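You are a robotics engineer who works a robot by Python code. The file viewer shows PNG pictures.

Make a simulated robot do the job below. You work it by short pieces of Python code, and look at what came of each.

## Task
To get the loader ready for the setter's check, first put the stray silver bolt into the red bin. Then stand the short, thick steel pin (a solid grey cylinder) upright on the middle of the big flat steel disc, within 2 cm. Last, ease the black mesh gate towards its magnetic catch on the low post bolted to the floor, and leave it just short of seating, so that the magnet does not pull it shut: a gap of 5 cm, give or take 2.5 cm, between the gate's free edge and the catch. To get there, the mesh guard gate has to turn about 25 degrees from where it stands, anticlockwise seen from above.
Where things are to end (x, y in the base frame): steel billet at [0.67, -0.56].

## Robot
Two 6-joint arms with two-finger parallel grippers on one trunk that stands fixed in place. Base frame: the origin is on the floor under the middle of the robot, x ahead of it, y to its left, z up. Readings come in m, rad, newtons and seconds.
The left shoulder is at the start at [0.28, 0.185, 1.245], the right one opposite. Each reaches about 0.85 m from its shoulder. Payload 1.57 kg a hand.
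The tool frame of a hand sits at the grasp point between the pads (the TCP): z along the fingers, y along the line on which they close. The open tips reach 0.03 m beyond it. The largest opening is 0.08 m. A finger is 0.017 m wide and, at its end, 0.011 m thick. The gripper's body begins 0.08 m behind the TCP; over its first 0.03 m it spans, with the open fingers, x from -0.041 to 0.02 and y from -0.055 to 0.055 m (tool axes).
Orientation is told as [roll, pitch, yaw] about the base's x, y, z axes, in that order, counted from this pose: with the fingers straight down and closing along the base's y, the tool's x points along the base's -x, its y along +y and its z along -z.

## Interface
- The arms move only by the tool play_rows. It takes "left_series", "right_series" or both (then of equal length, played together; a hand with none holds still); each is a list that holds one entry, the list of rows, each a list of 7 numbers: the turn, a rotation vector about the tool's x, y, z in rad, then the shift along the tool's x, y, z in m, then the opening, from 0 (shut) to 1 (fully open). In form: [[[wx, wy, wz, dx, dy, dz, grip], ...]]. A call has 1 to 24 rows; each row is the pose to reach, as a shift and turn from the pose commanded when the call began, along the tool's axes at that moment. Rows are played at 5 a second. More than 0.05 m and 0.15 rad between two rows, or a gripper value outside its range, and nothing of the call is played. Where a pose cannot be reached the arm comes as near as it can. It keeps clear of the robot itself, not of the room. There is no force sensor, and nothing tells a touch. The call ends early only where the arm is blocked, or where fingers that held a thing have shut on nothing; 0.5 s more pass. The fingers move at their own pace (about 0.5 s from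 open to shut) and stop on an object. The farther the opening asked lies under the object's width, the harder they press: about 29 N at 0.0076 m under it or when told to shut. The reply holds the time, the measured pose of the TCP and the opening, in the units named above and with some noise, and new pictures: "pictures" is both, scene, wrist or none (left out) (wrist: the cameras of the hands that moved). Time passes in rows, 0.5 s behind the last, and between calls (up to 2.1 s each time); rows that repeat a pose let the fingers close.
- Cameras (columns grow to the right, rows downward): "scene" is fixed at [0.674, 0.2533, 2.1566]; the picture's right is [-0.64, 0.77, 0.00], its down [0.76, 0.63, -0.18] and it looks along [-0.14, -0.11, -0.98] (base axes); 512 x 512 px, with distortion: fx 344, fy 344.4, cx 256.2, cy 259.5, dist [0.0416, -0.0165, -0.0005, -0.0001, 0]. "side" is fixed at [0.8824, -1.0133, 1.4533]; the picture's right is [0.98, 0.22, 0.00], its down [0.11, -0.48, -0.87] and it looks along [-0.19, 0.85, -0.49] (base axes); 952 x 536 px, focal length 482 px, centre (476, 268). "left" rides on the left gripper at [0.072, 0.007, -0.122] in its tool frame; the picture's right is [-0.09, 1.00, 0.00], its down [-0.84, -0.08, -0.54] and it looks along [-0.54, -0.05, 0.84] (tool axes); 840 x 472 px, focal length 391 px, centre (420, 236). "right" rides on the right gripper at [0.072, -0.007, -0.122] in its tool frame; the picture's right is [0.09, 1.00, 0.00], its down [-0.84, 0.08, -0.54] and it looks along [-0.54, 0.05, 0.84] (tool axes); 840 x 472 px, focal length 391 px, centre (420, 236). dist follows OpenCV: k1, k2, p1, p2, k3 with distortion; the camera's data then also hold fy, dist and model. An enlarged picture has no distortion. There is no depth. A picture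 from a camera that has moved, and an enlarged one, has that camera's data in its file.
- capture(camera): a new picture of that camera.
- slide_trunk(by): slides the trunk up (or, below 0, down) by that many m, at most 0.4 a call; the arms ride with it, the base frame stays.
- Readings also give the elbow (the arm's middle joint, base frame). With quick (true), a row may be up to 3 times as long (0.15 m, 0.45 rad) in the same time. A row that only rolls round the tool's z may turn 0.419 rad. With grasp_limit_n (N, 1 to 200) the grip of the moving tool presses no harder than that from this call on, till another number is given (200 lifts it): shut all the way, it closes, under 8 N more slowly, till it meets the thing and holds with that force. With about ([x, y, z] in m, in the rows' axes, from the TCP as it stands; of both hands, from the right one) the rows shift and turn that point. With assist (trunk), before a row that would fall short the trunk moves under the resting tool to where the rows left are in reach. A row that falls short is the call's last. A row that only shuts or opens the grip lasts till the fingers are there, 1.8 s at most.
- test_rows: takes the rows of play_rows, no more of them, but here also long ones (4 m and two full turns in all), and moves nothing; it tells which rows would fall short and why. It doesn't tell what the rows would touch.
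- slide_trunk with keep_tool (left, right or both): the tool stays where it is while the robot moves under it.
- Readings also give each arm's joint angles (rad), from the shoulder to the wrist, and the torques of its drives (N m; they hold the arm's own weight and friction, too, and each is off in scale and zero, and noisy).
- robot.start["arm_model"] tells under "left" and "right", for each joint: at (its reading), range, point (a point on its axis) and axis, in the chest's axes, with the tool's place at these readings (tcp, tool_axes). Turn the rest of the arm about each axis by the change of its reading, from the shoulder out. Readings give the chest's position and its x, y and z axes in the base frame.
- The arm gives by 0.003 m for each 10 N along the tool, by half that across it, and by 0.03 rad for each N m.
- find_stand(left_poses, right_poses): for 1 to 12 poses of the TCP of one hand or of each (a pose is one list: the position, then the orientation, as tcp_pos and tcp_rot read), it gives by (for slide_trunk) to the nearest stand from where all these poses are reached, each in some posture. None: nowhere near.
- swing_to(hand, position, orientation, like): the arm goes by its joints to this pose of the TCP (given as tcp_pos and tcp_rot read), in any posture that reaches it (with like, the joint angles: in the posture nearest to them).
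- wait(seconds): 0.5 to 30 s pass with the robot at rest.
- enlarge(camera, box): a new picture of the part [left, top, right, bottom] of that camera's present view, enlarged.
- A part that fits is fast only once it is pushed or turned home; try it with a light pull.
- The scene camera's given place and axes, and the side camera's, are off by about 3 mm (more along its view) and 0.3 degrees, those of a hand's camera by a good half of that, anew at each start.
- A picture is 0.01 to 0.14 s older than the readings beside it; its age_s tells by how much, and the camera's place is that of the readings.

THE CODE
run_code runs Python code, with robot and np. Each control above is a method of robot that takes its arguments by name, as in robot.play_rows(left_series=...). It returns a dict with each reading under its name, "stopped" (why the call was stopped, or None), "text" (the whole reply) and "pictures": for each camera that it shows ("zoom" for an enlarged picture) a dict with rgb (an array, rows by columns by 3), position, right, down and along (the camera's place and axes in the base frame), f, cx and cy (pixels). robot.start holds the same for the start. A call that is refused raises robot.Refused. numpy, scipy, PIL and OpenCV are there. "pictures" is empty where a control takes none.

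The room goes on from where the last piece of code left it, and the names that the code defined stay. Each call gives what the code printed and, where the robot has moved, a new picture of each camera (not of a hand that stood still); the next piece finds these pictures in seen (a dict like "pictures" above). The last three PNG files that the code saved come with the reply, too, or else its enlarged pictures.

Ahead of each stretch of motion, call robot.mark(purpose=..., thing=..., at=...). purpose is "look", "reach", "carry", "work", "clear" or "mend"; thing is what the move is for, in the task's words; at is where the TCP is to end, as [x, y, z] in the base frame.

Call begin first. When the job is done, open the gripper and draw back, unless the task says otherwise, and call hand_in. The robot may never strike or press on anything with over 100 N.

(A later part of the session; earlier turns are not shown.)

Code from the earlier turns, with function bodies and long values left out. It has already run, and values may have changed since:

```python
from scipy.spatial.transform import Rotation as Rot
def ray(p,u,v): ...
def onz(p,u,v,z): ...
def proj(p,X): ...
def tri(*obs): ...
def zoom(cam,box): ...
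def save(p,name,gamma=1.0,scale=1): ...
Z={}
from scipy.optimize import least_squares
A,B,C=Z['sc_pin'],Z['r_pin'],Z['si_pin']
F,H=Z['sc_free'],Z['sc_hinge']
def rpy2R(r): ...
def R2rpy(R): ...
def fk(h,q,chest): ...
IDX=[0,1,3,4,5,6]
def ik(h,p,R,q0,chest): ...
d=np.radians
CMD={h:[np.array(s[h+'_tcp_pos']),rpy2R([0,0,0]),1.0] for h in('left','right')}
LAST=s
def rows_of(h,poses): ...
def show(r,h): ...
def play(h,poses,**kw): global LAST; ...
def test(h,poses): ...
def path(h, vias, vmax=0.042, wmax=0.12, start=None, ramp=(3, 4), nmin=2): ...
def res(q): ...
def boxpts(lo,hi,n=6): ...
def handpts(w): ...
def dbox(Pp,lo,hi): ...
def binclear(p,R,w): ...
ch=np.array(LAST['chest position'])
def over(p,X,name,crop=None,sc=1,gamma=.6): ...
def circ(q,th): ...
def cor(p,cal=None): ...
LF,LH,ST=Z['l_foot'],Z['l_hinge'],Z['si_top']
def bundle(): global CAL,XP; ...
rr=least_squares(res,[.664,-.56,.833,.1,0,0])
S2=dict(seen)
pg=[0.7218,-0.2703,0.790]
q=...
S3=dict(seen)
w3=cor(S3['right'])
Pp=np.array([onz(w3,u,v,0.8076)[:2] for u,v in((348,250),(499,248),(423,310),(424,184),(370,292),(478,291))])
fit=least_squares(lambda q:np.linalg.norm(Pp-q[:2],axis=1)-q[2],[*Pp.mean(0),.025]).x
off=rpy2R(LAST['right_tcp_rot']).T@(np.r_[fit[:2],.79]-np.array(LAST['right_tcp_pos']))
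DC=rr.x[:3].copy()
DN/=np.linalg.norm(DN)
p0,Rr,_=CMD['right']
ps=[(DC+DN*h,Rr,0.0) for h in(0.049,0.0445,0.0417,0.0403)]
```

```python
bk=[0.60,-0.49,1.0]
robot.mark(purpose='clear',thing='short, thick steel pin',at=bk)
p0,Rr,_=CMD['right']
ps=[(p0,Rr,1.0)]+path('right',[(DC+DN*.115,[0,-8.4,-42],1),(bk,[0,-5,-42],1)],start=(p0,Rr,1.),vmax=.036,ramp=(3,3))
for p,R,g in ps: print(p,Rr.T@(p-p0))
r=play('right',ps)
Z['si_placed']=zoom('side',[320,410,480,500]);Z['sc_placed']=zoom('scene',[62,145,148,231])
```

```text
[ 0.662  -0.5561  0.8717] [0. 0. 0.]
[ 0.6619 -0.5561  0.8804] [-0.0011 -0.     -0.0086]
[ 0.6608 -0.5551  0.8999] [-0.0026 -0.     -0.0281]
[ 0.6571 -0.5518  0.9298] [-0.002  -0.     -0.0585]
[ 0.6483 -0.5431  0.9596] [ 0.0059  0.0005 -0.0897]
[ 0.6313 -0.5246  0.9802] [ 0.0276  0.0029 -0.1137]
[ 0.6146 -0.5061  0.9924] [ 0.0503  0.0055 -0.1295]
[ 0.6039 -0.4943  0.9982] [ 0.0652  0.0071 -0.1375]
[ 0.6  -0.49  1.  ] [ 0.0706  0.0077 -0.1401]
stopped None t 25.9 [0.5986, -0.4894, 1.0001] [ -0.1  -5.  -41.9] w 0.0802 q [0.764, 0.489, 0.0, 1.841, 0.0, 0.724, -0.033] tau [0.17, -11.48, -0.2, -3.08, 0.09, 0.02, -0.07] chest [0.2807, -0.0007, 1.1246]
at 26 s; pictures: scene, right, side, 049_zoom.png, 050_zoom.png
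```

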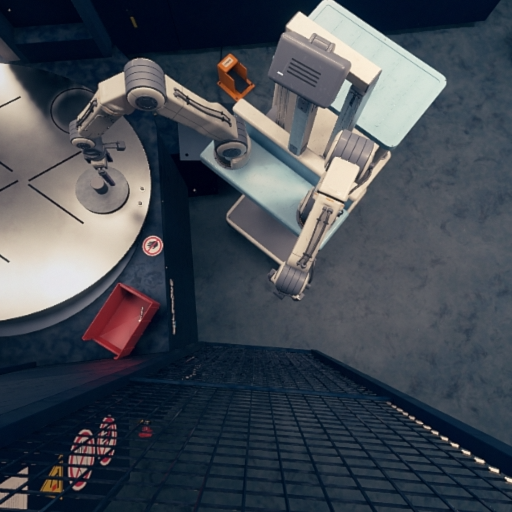

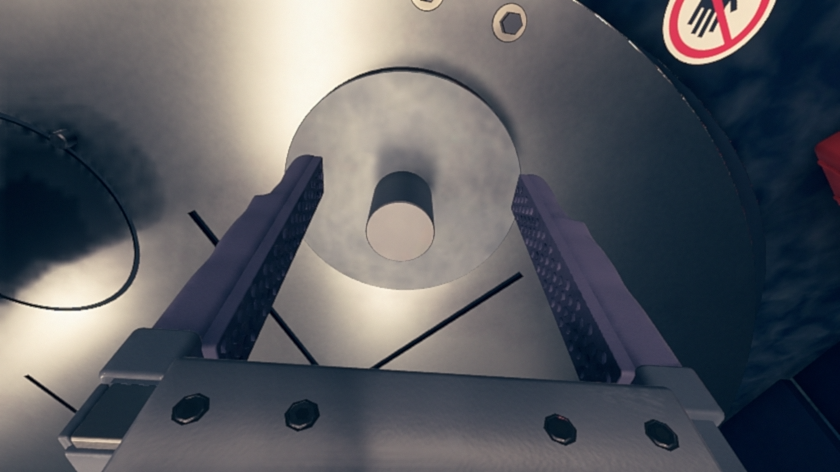

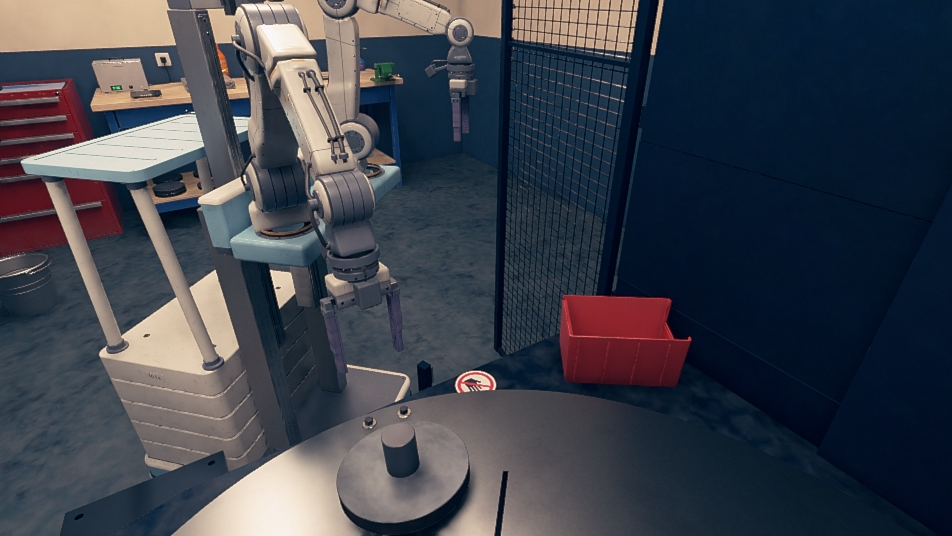

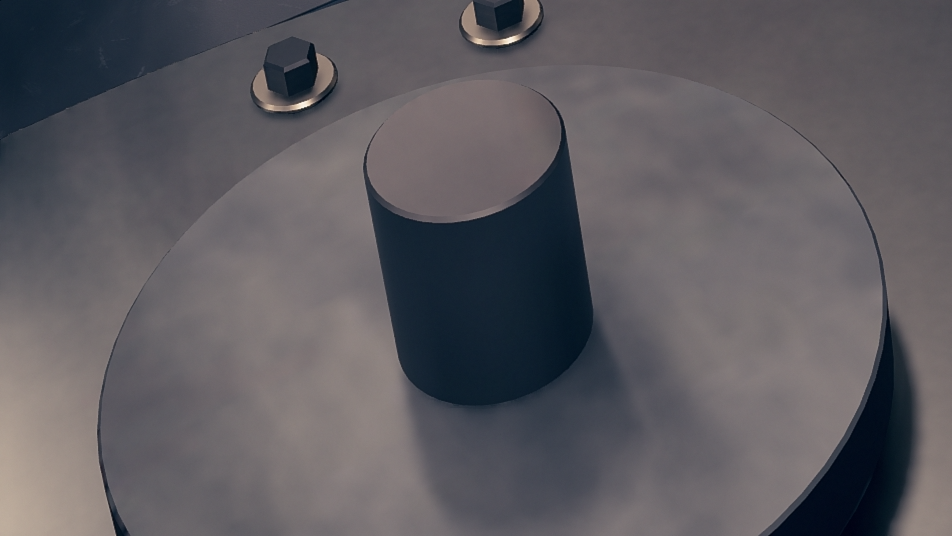

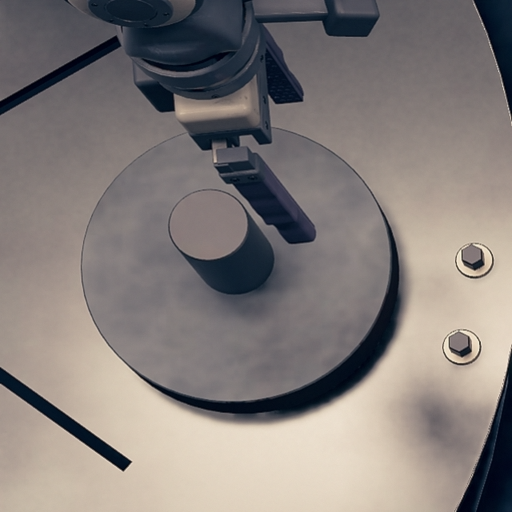

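```python
Z['si_placed']['cam']='side';Z['sc_placed']['cam']='scene'
pt_top,e=tri((cor(Z['si_placed']),464,148),(cor(Z['sc_placed']),208,224));print('pin top',pt_top,e,'base',pt_top-DN*.06)
Fc,Hc,STc,LFc,LHc,Cc=map(cor,(F,H,ST,LF,LH,C))
def vline(*obs):
    A_=[];b_=[]
    for p,u,v in obs:
        o,dd=ray(p,u,v);n=np.array([-dd[1],dd[0]]);n/=np.linalg.norm(n);A_.append(n);b_.append(n@o[:2])
    x=np.linalg.lstsq(np.array(A_),np.array(b_),rcond=None)[0];return x,np.array(A_)@x-b_
print('free outer front',vline((Fc,92.5,86),(Fc,512,291),(LFc,349/1.5,106/1.5),(LFc,840,316/1.5),(STc,198/1.5,0),(STc,180/1.5,800/1.5)))
print('free inner front',vline((Fc,69.5,85),(Fc,512,320),(LFc,283/1.5,162/1.5),(LFc,840,472/1.5),(STc,227/1.5,0),(STc,205/1.5,800/1.5)))
print('free inner back',vline((Fc,71,106),(Fc,350,279),(LFc,340/1.5,223/1.5),(LFc,840,560/1.5),(STc,271/1.5,0),(STc,245/1.5,800/1.5)))
print('hinge inner front',vline((Hc,430,137),(Hc,0,314),(STc,1045/1.5,0),(STc,932/1.5,800/1.5)))
print('hinge outer front',vline((Hc,408,134.5),(Hc,0,283),(STc,1118/1.5,0),(STc,998/1.5,800/1.5)))
for zz in(.122,.15): print('hinge inner back',onz(Hc,428,154,zz),onz(Hc,430,137,zz),onz(Hc,408,134.5,zz))
save(S2['right'],'a.png',.45,1.7)
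Z['si_h']=zoom('side',[560,200,720,300]);Z['si_h']['cam']='side';save(Z['si_h'],'b.png',.45,1.3)
Z['sc_post2']=zoom('scene',[250,250,336,336]);Z['sc_post2']['cam']='scene';save(Z['sc_post2'],'c.png',.6,2)
```

```text
pin top [ 0.6609 -0.556   0.8916] [0.0002, 0.0002] base [ 0.6674 -0.5619  0.8322]
free outer front (array([0.5881, 0.6166]), array([ 0.0005, -0.0012,  0.0006, -0.0007,  0.0002,  0.0005]))
free inner front (array([0.6062, 0.5926]), array([ 0.0006, -0.0015,  0.0005, -0.0006,  0.0005,  0.0005]))
free inner back (array([0.6263, 0.6069]), array([ 0.0011, -0.0004,  0.0004, -0.0004, -0.0006, -0.0001]))
hinge inner front (array([0.9529, 0.1031]), array([-0.0005,  0.0005, -0.0005,  0.0005]))
hinge outer front (array([0.973, 0.076]), array([-0.0004,  0.0004, -0.0007,  0.0007]))
hinge inner back [0.9737 0.1148 0.122 ] [0.9552 0.1024 0.122 ] [0.9715 0.0774 0.122 ]
hinge inner back [0.9696 0.1167 0.15  ] [0.9513 0.1045 0.15  ] [0.9674 0.0798 0.15  ]
at 26 s; pictures: a.png, b.png, c.png
```

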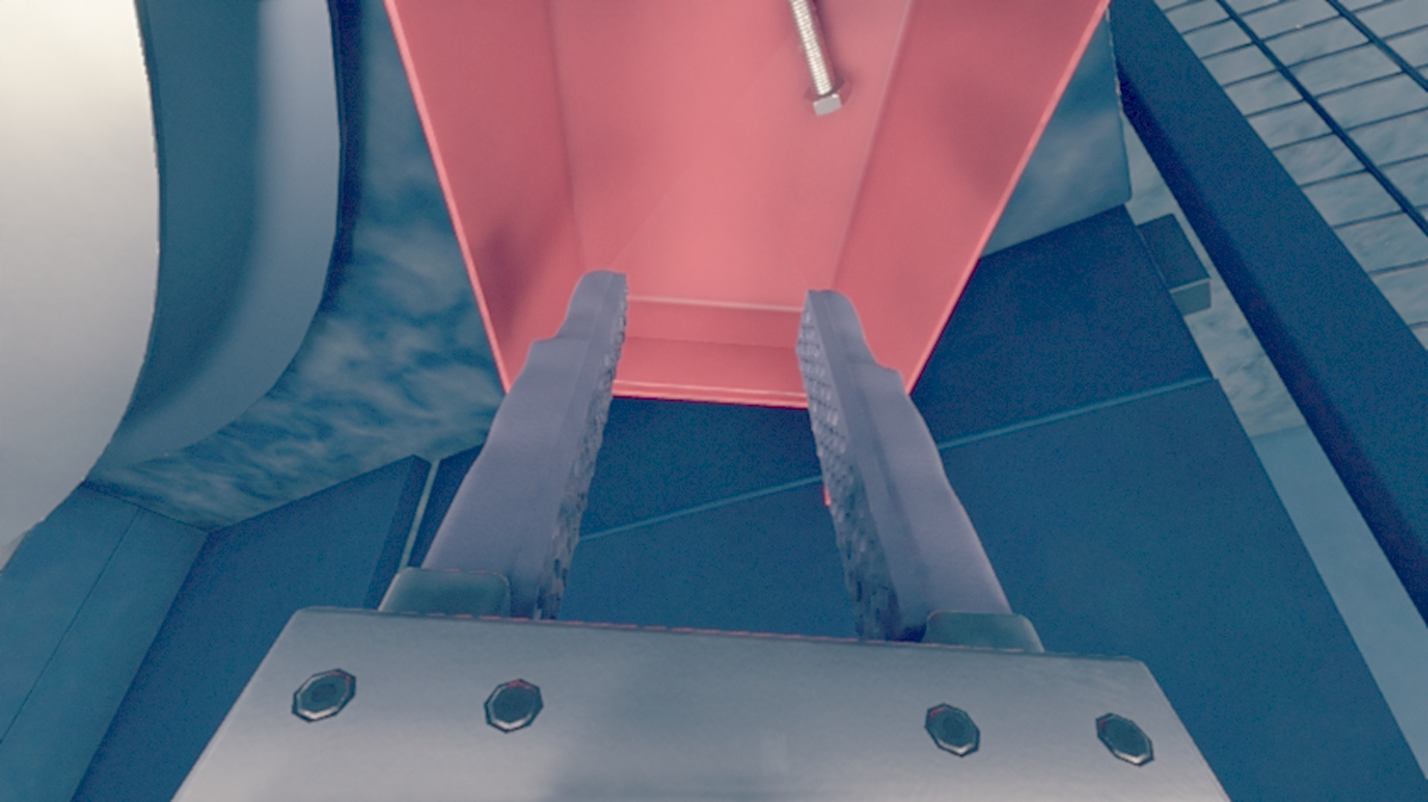

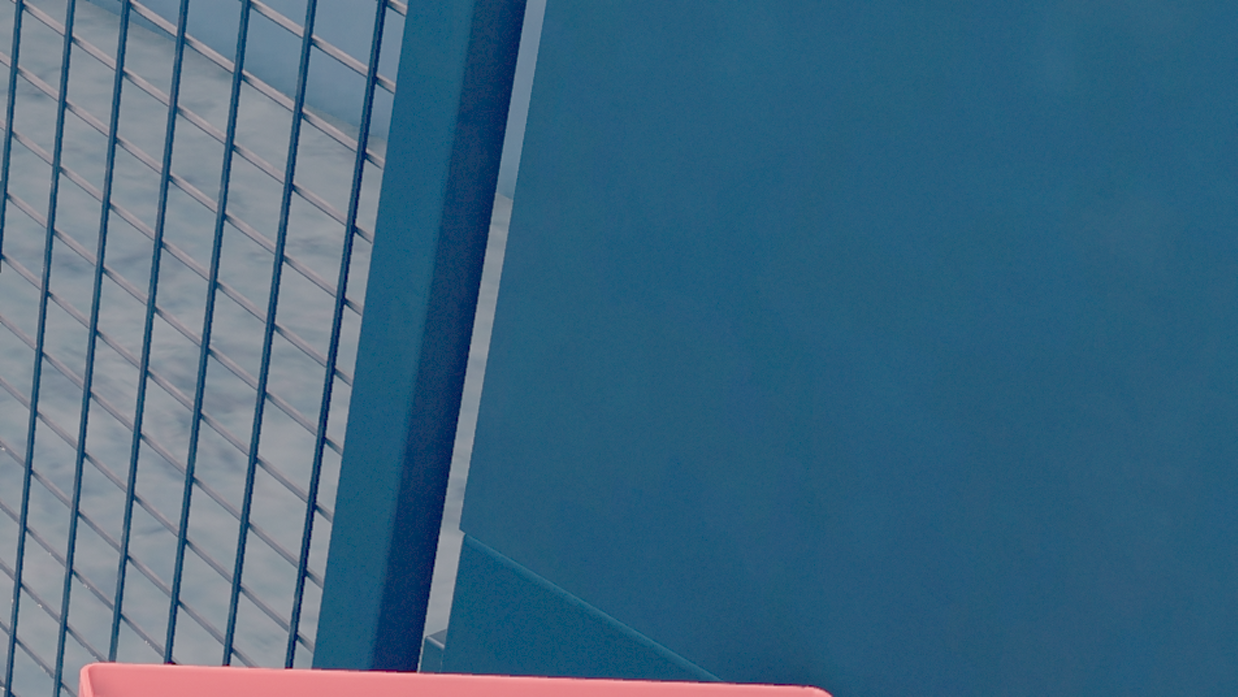

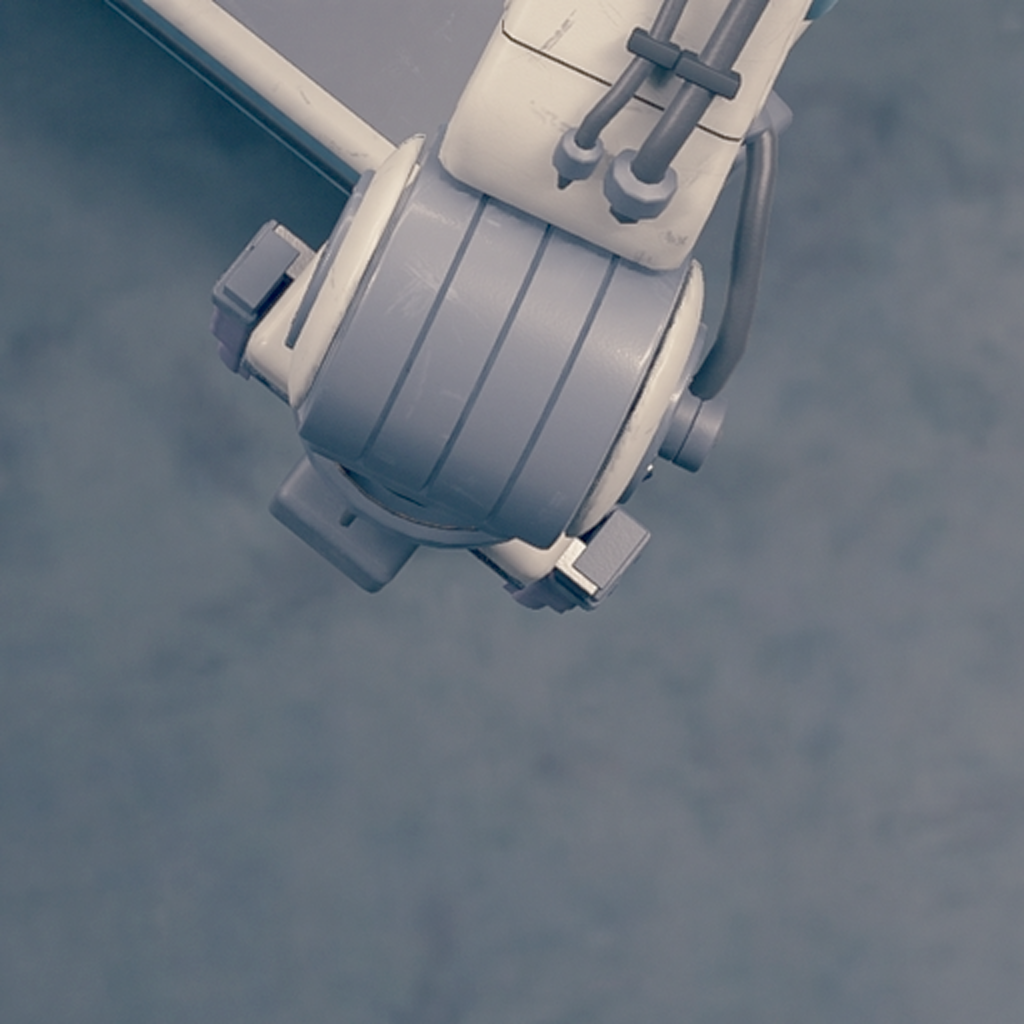

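```python
TH0=125.45;HG=np.array([0.980,0.091]);E0=np.array([.5885,.6172])+.0135*np.array([.8146,.58])
def gframe(dth,hg=None):
    hg=HG if hg is None else hg
    Rz=Rot.from_euler('z',d(dth)).as_matrix()[:2,:2];t=d(TH0+dth)
    return hg+Rz@(E0-hg),np.array([np.cos(t),np.sin(t)]),np.array([np.sin(t),-np.cos(t)])
def gpose(dth,u,n,z,pitch,dyaw=0):
    E,uu,nb=gframe(dth);return np.r_[E+u*uu+n*nb,z],[0,pitch,TH0+dth-180+dyaw]
def gdist(X,dth):
    E,uu,nb=gframe(dth);Y=np.c_[(X[:,:2]-E)@uu,(X[:,:2]-E)@nb];return dbox(Y,[-.665,-.015],[0,.015])
def check(ps,dths,q):
    for (p,R,g),dth in zip(ps,np.broadcast_to(dths,len(ps))):
        q,e=ik('left',p,R,q,ch);_,_,J=fk('left',q,ch)
        arm=np.vstack([np.linspace(J[i],J[j],15) for i,j in((1,3),(3,4),(4,5),(5,6))])
        print(p,round(g,2),round(e,4),q[IDX].round(2),{k:round(float(gdist(v@R.T+p,dth)),3) for k,v in handpts(g*.08).items() if k!='brk'},'arm axis',round(gdist(arm,dth),3))
    return q
ZG=0.99
vi=[(*gpose(0,-0.10,-0.165,1.06,-12,18),1),(*gpose(0,0.048,-0.075,1.0,-22,3),1),(*gpose(0,0.048,0,ZG-.005,-26),.95)]
ps1=path('left',vi,ramp=(3,5));print(len(ps1))
q=check(ps1,0,LAST['left_joint angles']);test('left',ps1)
ps2=path('left',[(*gpose(0,0,0,ZG,-40),.8)],start=ps1[-1],vmax=.02,wmax=.08,ramp=(2,3));print()
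q=check(ps2,0,q);print()
ds=np.linspace(0,27,7);ps3=[(gpose(t,0,0,ZG,-40)[0],rpy2R(d(gpose(t,0,0,ZG,-40)[1])),.4) for t in ds]
q=check(ps3,ds,q)
test('left',ps1[::3]+ps2+ps3)
```

```text
16
[0.552  0.2605 1.1498] 1.0 0.0 [ 0.28 -0.11  2.08  0.    1.16 -0.31] {'fing': 0.194, 'body': 0.17, 'flange': 0.18, 'cam': 0.265} arm axis 0.236
[0.5487 0.2766 1.1409] 1.0 0.0 [ 0.34 -0.11  2.11  0.01  1.12 -0.44] {'fing': 0.185, 'body': 0.163, 'flange': 0.174, 'cam': 0.256} arm axis 0.231
[0.5437 0.3029 1.1269] 1.0 0.0 [ 0.45 -0.1   2.15  0.04  1.05 -0.67] {'fing': 0.169, 'body': 0.152, 'flange': 0.165, 'cam': 0.24} arm axis 0.223
[0.5384 0.3334 1.1114] 1.0 0.0 [ 0.58 -0.06  2.17  0.08  0.98 -0.94] {'fing': 0.152, 'body': 0.139, 'flange': 0.154, 'cam': 0.221} arm axis 0.212
[0.5331 0.367  1.0952] 1.0 0.0 [ 0.71  0.01  2.16  0.14  0.93 -1.22] {'fing': 0.134, 'body': 0.126, 'flange': 0.142, 'cam': 0.2} arm axis 0.198
[0.5281 0.4038 1.0785] 1.0 0.0 [ 0.83  0.1   2.12  0.2   0.9  -1.49] {'fing': 0.115, 'body': 0.11, 'flange': 0.127, 'cam': 0.176} arm axis 0.182
[0.5237 0.4414 1.0626] 1.0 0.0 [ 0.94  0.21  2.05  0.26  0.9  -1.73] {'fing': 0.096, 'body': 0.093, 'flange': 0.111, 'cam': 0.151} arm axis 0.163
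[0.52   0.4794 1.0479] 1.0 0.0 [ 1.03  0.32  1.94  0.3   0.94 -1.91] {'fing': 0.076, 'body': 0.076, 'flange': 0.093, 'cam': 0.128} arm axis 0.143
[0.5166 0.5179 1.0343] 1.0 0.0 [ 1.1   0.44  1.81  0.32  1.   -2.05] {'fing': 0.057, 'body': 0.057, 'flange': 0.074, 'cam': 0.115} arm axis 0.123
[0.5136 0.5567 1.0212] 1.0 0.0 [ 1.16  0.57  1.64  0.33  1.08 -2.15] {'fing': 0.037, 'body': 0.038, 'flange': 0.055, 'cam': 0.118} arm axis 0.109
[0.5112 0.5955 1.0084] 1.0 0.0 [ 1.2   0.71  1.44  0.33  1.18 -2.23] {'fing': 0.021, 'body': 0.027, 'flange': 0.049, 'cam': 0.136} arm axis 0.113
[0.5138 0.6306 0.9965] 1.0 0.0 [ 1.23  0.86  1.2   0.34  1.31 -2.28] {'fing': 0.037, 'body': 0.049, 'flange': 0.067, 'cam': 0.157} arm axis 0.126
[0.5359 0.6487 0.9903] 0.98 0.0 [ 1.22  0.98  0.99  0.36  1.42 -2.25] {'fing': 0.037, 'body': 0.052, 'flange': 0.07, 'cam': 0.158} arm axis 0.123
[0.5549 0.6578 0.9872] 0.96 0.0 [ 1.19  1.07  0.83  0.37  1.5  -2.21] {'fing': 0.033, 'body': 0.049, 'flange': 0.068, 'cam': 0.155} arm axis 0.119
[0.5671 0.6625 0.9856] 0.95 0.0 [ 1.18  1.13  0.7   0.38  1.55 -2.19] {'fing': 0.034, 'body': 0.046, 'flange': 0.066, 'cam': 0.153} arm axis 0.117
[0.5717 0.6641 0.985 ] 0.95 0.0 [ 1.18  1.16  0.65  0.38  1.58 -2.17] {'fing': 0.036, 'body': 0.045, 'flange': 0.065, 'cam': 0.152} arm axis 0.116
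every row is in reach

[0.5742 0.6605 0.9855] 0.94 0.0 [ 1.18  1.16  0.65  0.4   1.59 -2.17] {'fing': 0.032, 'body': 0.043, 'flange': 0.063, 'cam': 0.149} arm axis 0.115
[0.5805 0.6517 0.9866] 0.9 0.0 [ 1.18  1.17  0.66  0.45  1.61 -2.18] {'fing': 0.023, 'body': 0.037, 'flange': 0.059, 'cam': 0.142} arm axis 0.111
[0.5879 0.6413 0.9879] 0.86 0.0 [ 1.17  1.17  0.67  0.5   1.63 -2.18] {'fing': 0.019, 'body': 0.03, 'flange': 0.054, 'cam': 0.134} arm axis 0.107
[0.5943 0.6324 0.9891] 0.83 0.0 [ 1.17  1.18  0.68  0.54  1.65 -2.19] {'fing': 0.018, 'body': 0.024, 'flange': 0.05, 'cam': 0.126} arm axis 0.103
[0.5981 0.627  0.9898] 0.81 0.0 [ 1.17  1.18  0.69  0.57  1.66 -2.19] {'fing': 0.017, 'body': 0.02, 'flange': 0.047, 'cam': 0.121} arm axis 0.101
[0.5995 0.625  0.99  ] 0.8 0.0 [ 1.17  1.18  0.7   0.58  1.66 -2.19] {'fing': 0.017, 'body': 0.019, 'flange': 0.046, 'cam': 0.119} arm axis 0.1

[0.5995 0.625  0.99  ] 0.4 0.0 [ 1.17  1.18  0.7   0.58  1.66 -2.19] {'fing': 0.001, 'body': 0.019, 'flange': 0.046, 'cam': 0.119} arm axis 0.1
[0.5588 0.5935 0.99  ] 0.4 0.0 [ 1.23  0.94  1.19  0.59  1.43 -2.32] {'fing': 0.001, 'body': 0.019, 'flange': 0.046, 'cam': 0.119} arm axis 0.1
[0.5206 0.5589 0.99  ] 0.4 0.0 [ 1.29  0.79  1.52  0.62  1.29 -2.4 ] {'fing': 0.001, 'body': 0.019, 'flange': 0.046, 'cam': 0.119} arm axis 0.1
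[0.4853 0.5214 0.99  ] 0.4 0.0 [ 1.35  0.66  1.79  0.66  1.17 -2.48] {'fing': 0.001, 'body': 0.019, 'flange': 0.046, 'cam': 0.119} arm axis 0.1
[0.4531 0.4813 0.99  ] 0.4 0.0 [ 1.42  0.54  2.03  0.7   1.07 -2.57] {'fing': 0.001, 'body': 0.019, 'flange': 0.046, 'cam': 0.119} arm axis 0.1
[0.4241 0.4388 0.99  ] 0.4 0.0 [ 1.51  0.43  2.25  0.74  0.99 -2.65] {'fing': 0.001, 'body': 0.019, 'flange': 0.046, 'cam': 0.119} arm axis 0.1
[0.3985 0.3941 0.99  ] 0.4 0.0 [ 1.61  0.34  2.45  0.78  0.92 -2.75] {'fing': 0.001, 'body': 0.019, 'flange': 0.046, 'cam': 0.119} arm axis 0.1
every row is in reach
at 26 s; pictures: scene, side
```

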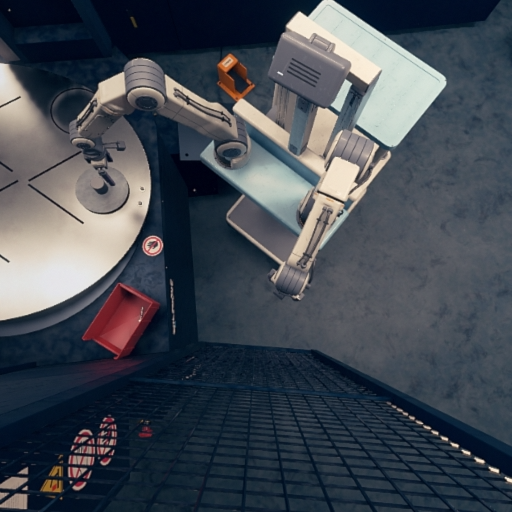

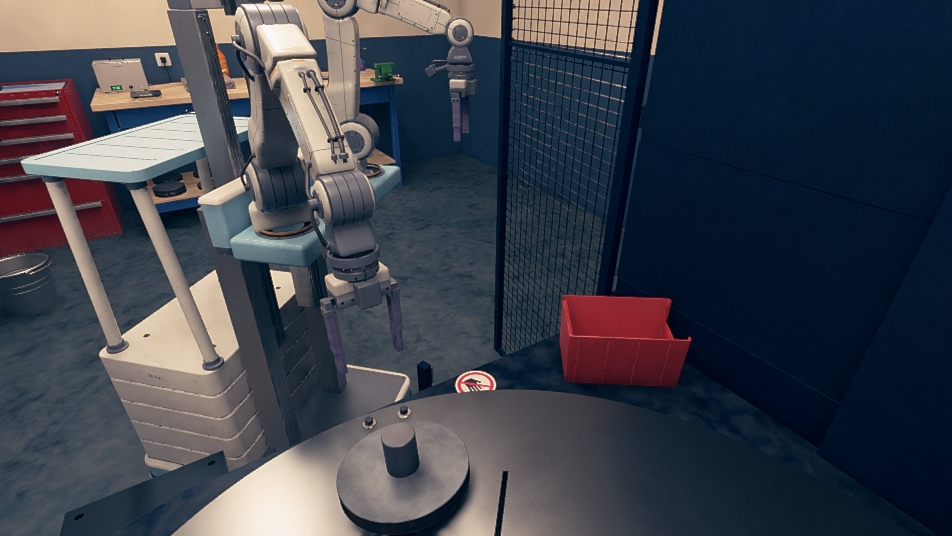

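```python
vi=[(*gpose(0,-0.10,-0.18,1.06,-12,18),1),(*gpose(0,0.05,-0.09,1.0,-22,3),1),(*gpose(0,0.048,0,ZG-.005,-26),1)]
ps1=path('left',vi,ramp=(3,5))
print([round(min(gdist(v@R.T+p,0) for v in handpts(.08).values()),3) for p,R,g in ps1])
robot.mark(purpose='reach',thing='black mesh gate',at=[float(x) for x in gpose(0,0,0,ZG,-40)[0]])
r=play('left',ps1)
Z['sc_post3']=zoom('scene',[255,255,341,341]);Z['sc_post3']['cam']='scene';save(Z['sc_post3'],'a.png',.6,2)
Z['si_post']=zoom('side',[370,320,530,410]);Z['si_post']['cam']='side';save(Z['si_post'],'b.png',.5,1.5)
```

```text
[np.float64(0.171), np.float64(0.166), np.float64(0.158), np.float64(0.149), np.float64(0.139), np.float64(0.126), np.float64(0.112), np.float64(0.096), np.float64(0.079), np.float64(0.06), np.float64(0.041), np.float64(0.037), np.float64(0.042), np.float64(0.038), np.float64(0.034), np.float64(0.035), np.float64(0.037)]
stopped None t 29.8 [0.5736, 0.6631, 0.9849] [ -0.2 -25.9 -54.4] w 0.08 q [1.171, 1.161, 0.0, 0.654, 0.38, 1.578, -2.166] tau [-0.33, -21.31, -0.08, -4.87, 0.36, 0.23, 0.01] chest [0.2807, -0.0005, 1.1246]
at 30 s; pictures: scene, left, side, a.png, b.png
```

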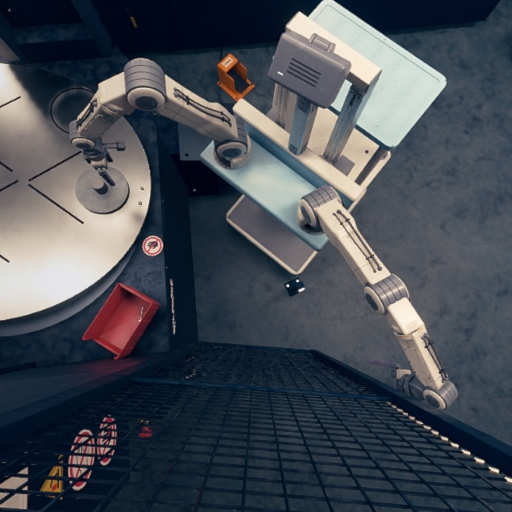

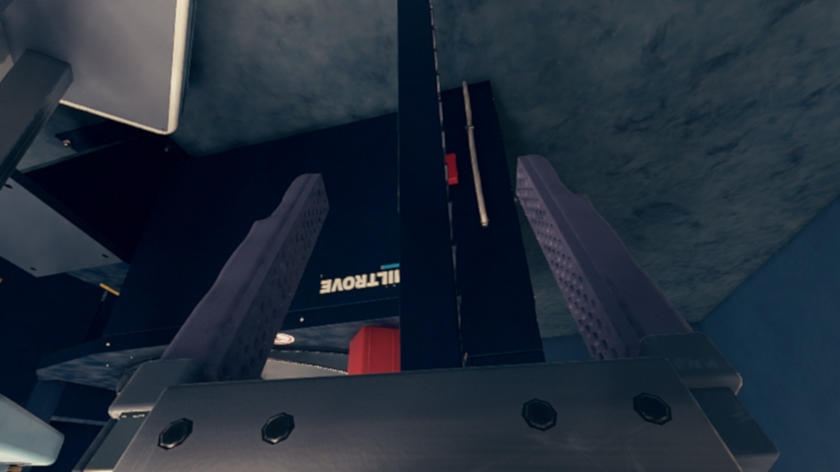

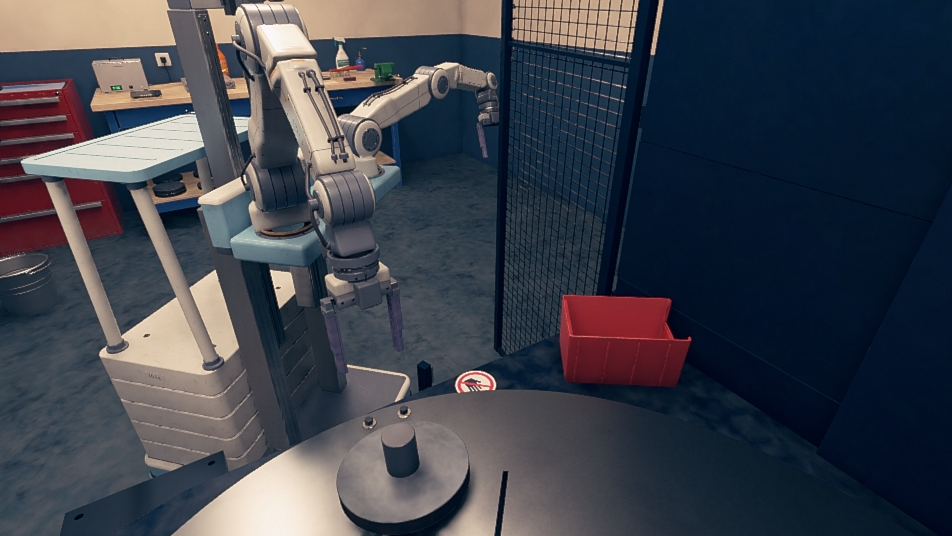

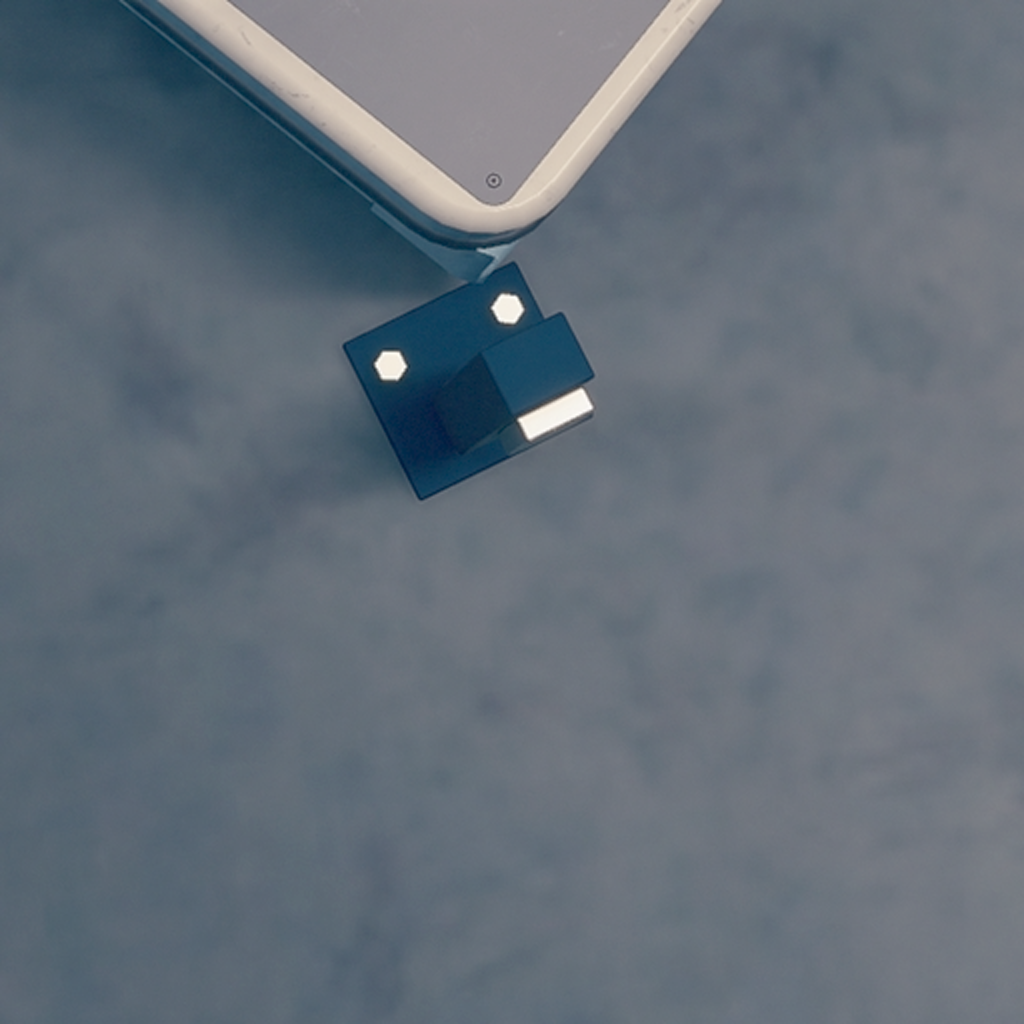

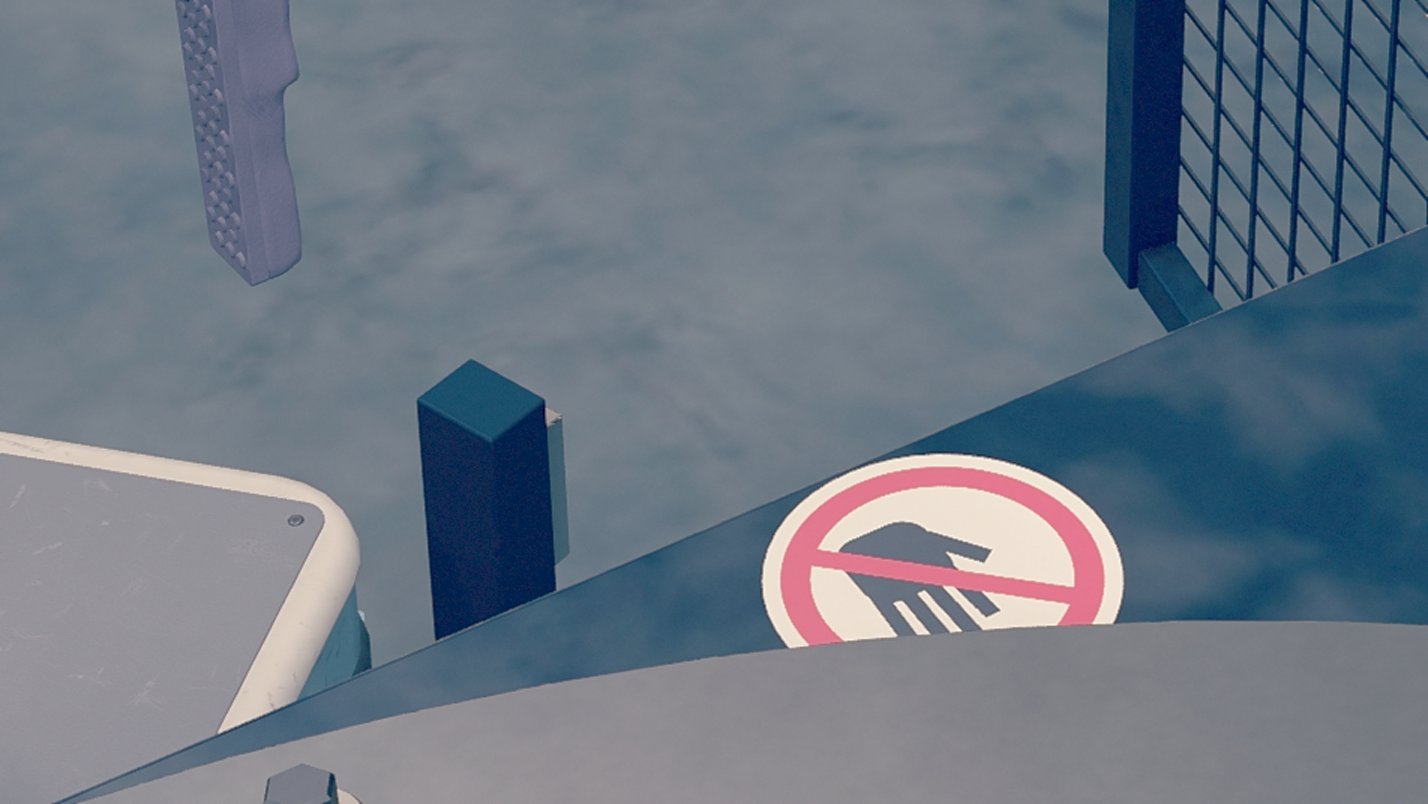

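```python
S4=dict(seen)
for k in S4:S4[k]['cam']=k
PS,PI=cor(Z['sc_post3']),cor(Z['si_post'])
for (u1,v1),(u2,v2) in (((482,354),(491,442)),((563,312),(417,400)),((595,377),(471,359)),((513,418),(545,401)),((493,181),(296,520)),((528,441),(563,417))):
    print(tri((PS,u1/2,v1/2),(PI,u2/1.5,v2/1.5)))
M1=tri((PS,264,220.5),(PI,563/1.5,417/1.5))[0];M2=onz(PS,593/2,407/2,M1[2]);print('catch face',M1,M2,np.degrees(np.arctan2(*(M2-M1)[[1,0]])))
b1,b2=onz(PS,343/2,346/2,.008),onz(PS,515/2,262/2,.008);print('plate dir',np.degrees(np.arctan2(*(b2-b1)[[1,0]])))
o,dd=ray(PI,569/1.5,553/1.5);print('catch bottom z',(o+dd*np.linalg.norm(M1[:2]-o[:2])/np.linalg.norm(dd[:2])))
for t in (24,24.5,25,25.5,26,29,29.5,30):
    E,uu,nb=gframe(t);print(t,[(round((m[:2]-E)@uu,4),round(-(m[:2]-E)@nb-.0135,4)) for m in(M1,M2)])
w=cor(S4['left']);E,uu,nb=gframe(0)
for u,v in((398,5),(429,5),(399,180),(444,180),(401,365),(461,365)):
    o,dd=ray(w,u,v);X=o+dd*((E-o[:2])@uu)/(dd[:2]@uu);print(X,(X[:2]-E)@nb)
save(S4['left'],'a.png',.45,1.7)
```

```text
(array([0.3884, 0.2953, 0.2372]), [0.0004, 0.0004])
(array([0.3494, 0.3126, 0.238 ]), [0.0001, 0.0001])
(array([0.3637, 0.3429, 0.2382]), [0.0002, 0.0002])
(array([0.4028, 0.3251, 0.2373]), [0.0004, 0.0004])
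(array([0.3179, 0.2487, 0.221 ]), [0.0003, 0.0003])
(array([0.4049, 0.3382, 0.218 ]), [0.0004, 0.0004])
catch face [0.4049 0.3382 0.218 ] [0.3725 0.3519 0.218 ] 157.0289756749148
plate dir 155.2545958877055
catch bottom z [0.4047 0.3381 0.1407]
24 [(np.float64(-0.0349), np.float64(0.0657)), (np.float64(0.0001), np.float64(0.0704))]
24.5 [(np.float64(-0.0342), np.float64(0.0603)), (np.float64(0.0008), np.float64(0.0646))]
25 [(np.float64(-0.0336), np.float64(0.0549)), (np.float64(0.0015), np.float64(0.0589))]
25.5 [(np.float64(-0.033), np.float64(0.0494)), (np.float64(0.0021), np.float64(0.0532))]
26 [(np.float64(-0.0325), np.float64(0.044)), (np.float64(0.0026), np.float64(0.0474))]
29 [(np.float64(-0.0303), np.float64(0.0113)), (np.float64(0.0049), np.float64(0.0129))]
29.5 [(np.float64(-0.0301), np.float64(0.0058)), (np.float64(0.0051), np.float64(0.0071))]
30 [(np.float64(-0.03), np.float64(0.0004)), (np.float64(0.0053), np.float64(0.0014))]
[0.5894 0.6179 0.7538] -0.012343784818191452
[0.6087 0.6316 0.7582] 0.011326582209445896
[0.5891 0.6176 0.9266] -0.01274015107719258
[0.6087 0.6316 0.929 ] 0.011309247110998578
[0.5893 0.6177 1.0237] -0.012575776606469994
[0.6091 0.6318 1.025 ] 0.011757642022393645
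at 30 s; pictures: a.png
```

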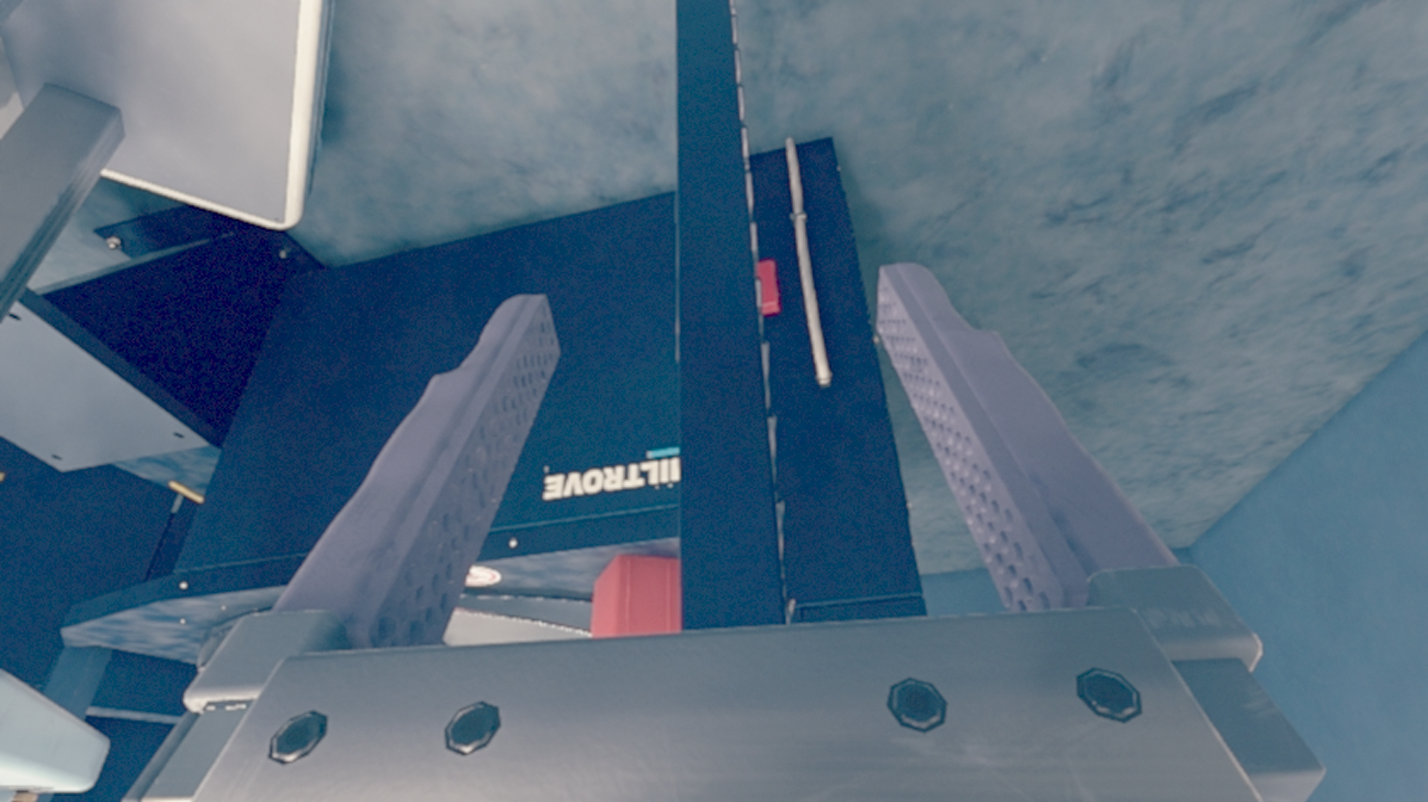

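```python
ps2=path('left',[(*gpose(0,-0.001,-0.001,ZG,-40),.7)],vmax=.022,wmax=.09,ramp=(2,3))
ps2+=[(ps2[-1][0],ps2[-1][1],0.0)]
r=play('left',ps2,grasp_limit_n=14)
z=zoom('side',[420,85,580,175]);save(z,'a.png',.55,1.2)
```

```text
stopped None t 32.6 [0.5996, 0.6233, 0.9915] [ -0.1 -40.  -54.5] w 0.0261 q [1.169, 1.171, 0.0, 0.717, 0.581, 1.651, -2.196] tau [-0.3, -20.92, -0.05, -4.68, 0.46, 0.25, 0.04] chest [0.2807, -0.0006, 1.1246]
at 33 s; pictures: scene, left, side, a.png
```

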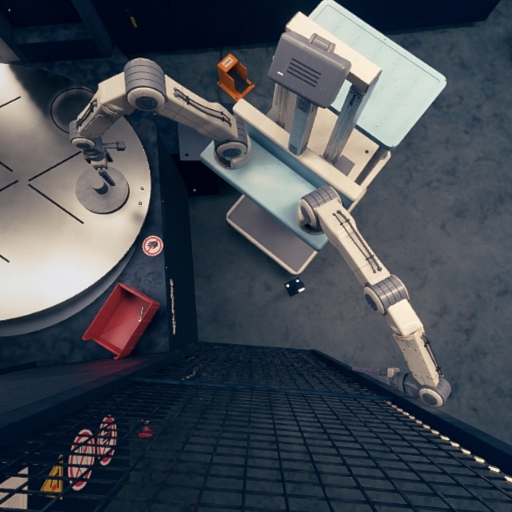

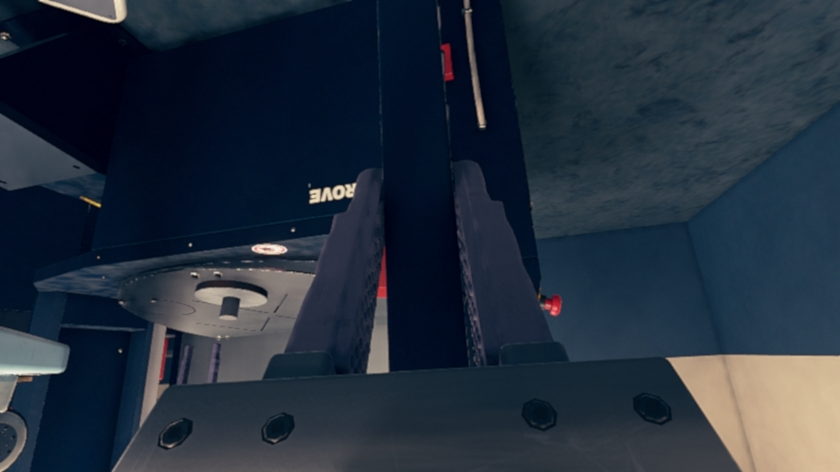

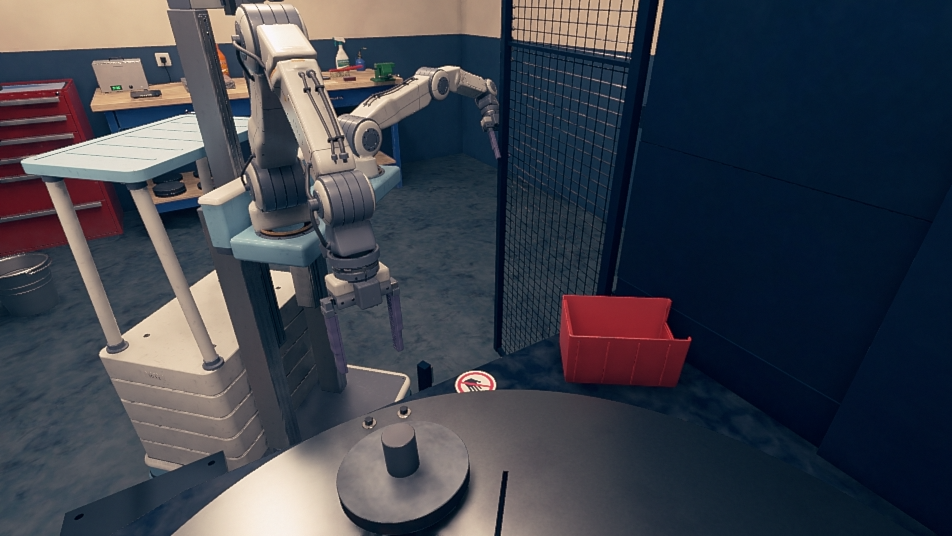

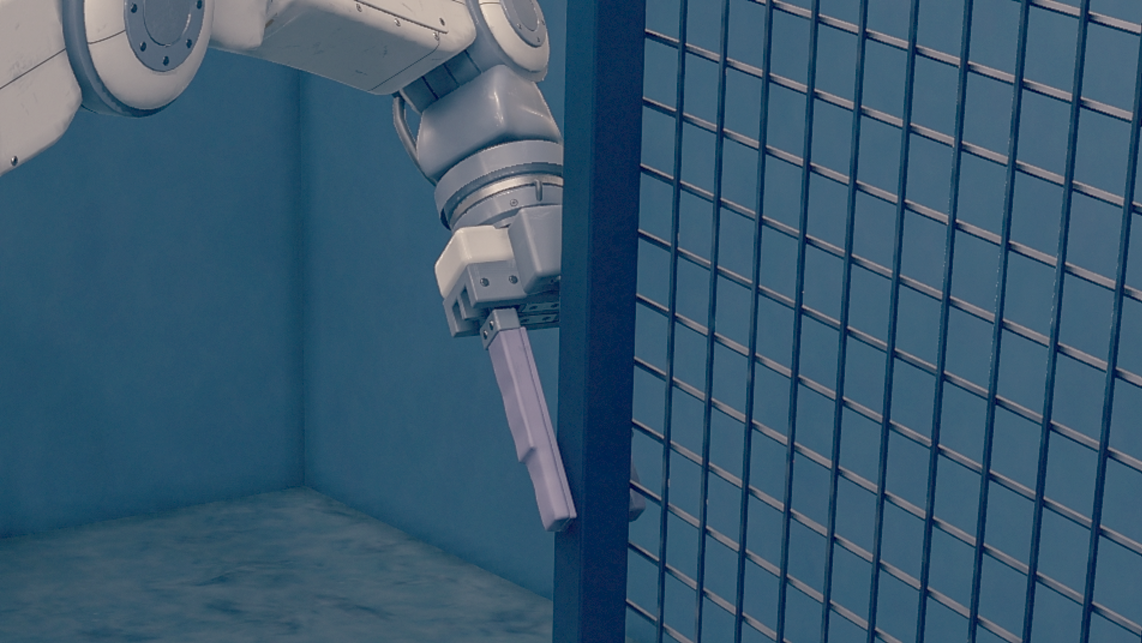

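```python
n=22;x=np.arange(1,n+1)/n;sm=(1-np.cos(np.pi*x**.9))/2
TF=25.5
ps3=[(gpose(t,-.001+.0015*t/TF,-.001,ZG,-40)[0],rpy2R(d(gpose(t,0,0,ZG,-40)[1])),0.0) for t in TF*sm]
test('left',ps3)
robot.mark(purpose='work',thing='black mesh gate',at=[float(v) for v in ps3[-1][0]])
r=play('left',ps3);print(ps3[-1][0])
Z['sc_post4']=zoom('scene',[255,255,341,341]);Z['sc_post4']['cam']='scene';save(Z['sc_post4'],'a.png',.6,2)
Z['si_post4']=zoom('side',[370,320,530,410]);Z['si_post4']['cam']='side';save(Z['si_post4'],'b.png',.5,1.5)
```

```text
every row is in reach
stopped None t 37.3 [0.4067, 0.4075, 0.9897] [ -0.1 -39.9 -29.2] w 0.0261 q [1.571, 0.368, 0.0, 2.388, 0.77, 0.935, -2.723] tau [0.91, -10.47, -0.03, -1.9, -0.09, 0.13, -0.05] chest [0.2808, -0.0007, 1.1246]
[0.4057 0.4086 0.99  ]
at 37 s; pictures: scene, left, side, a.png, b.png
```

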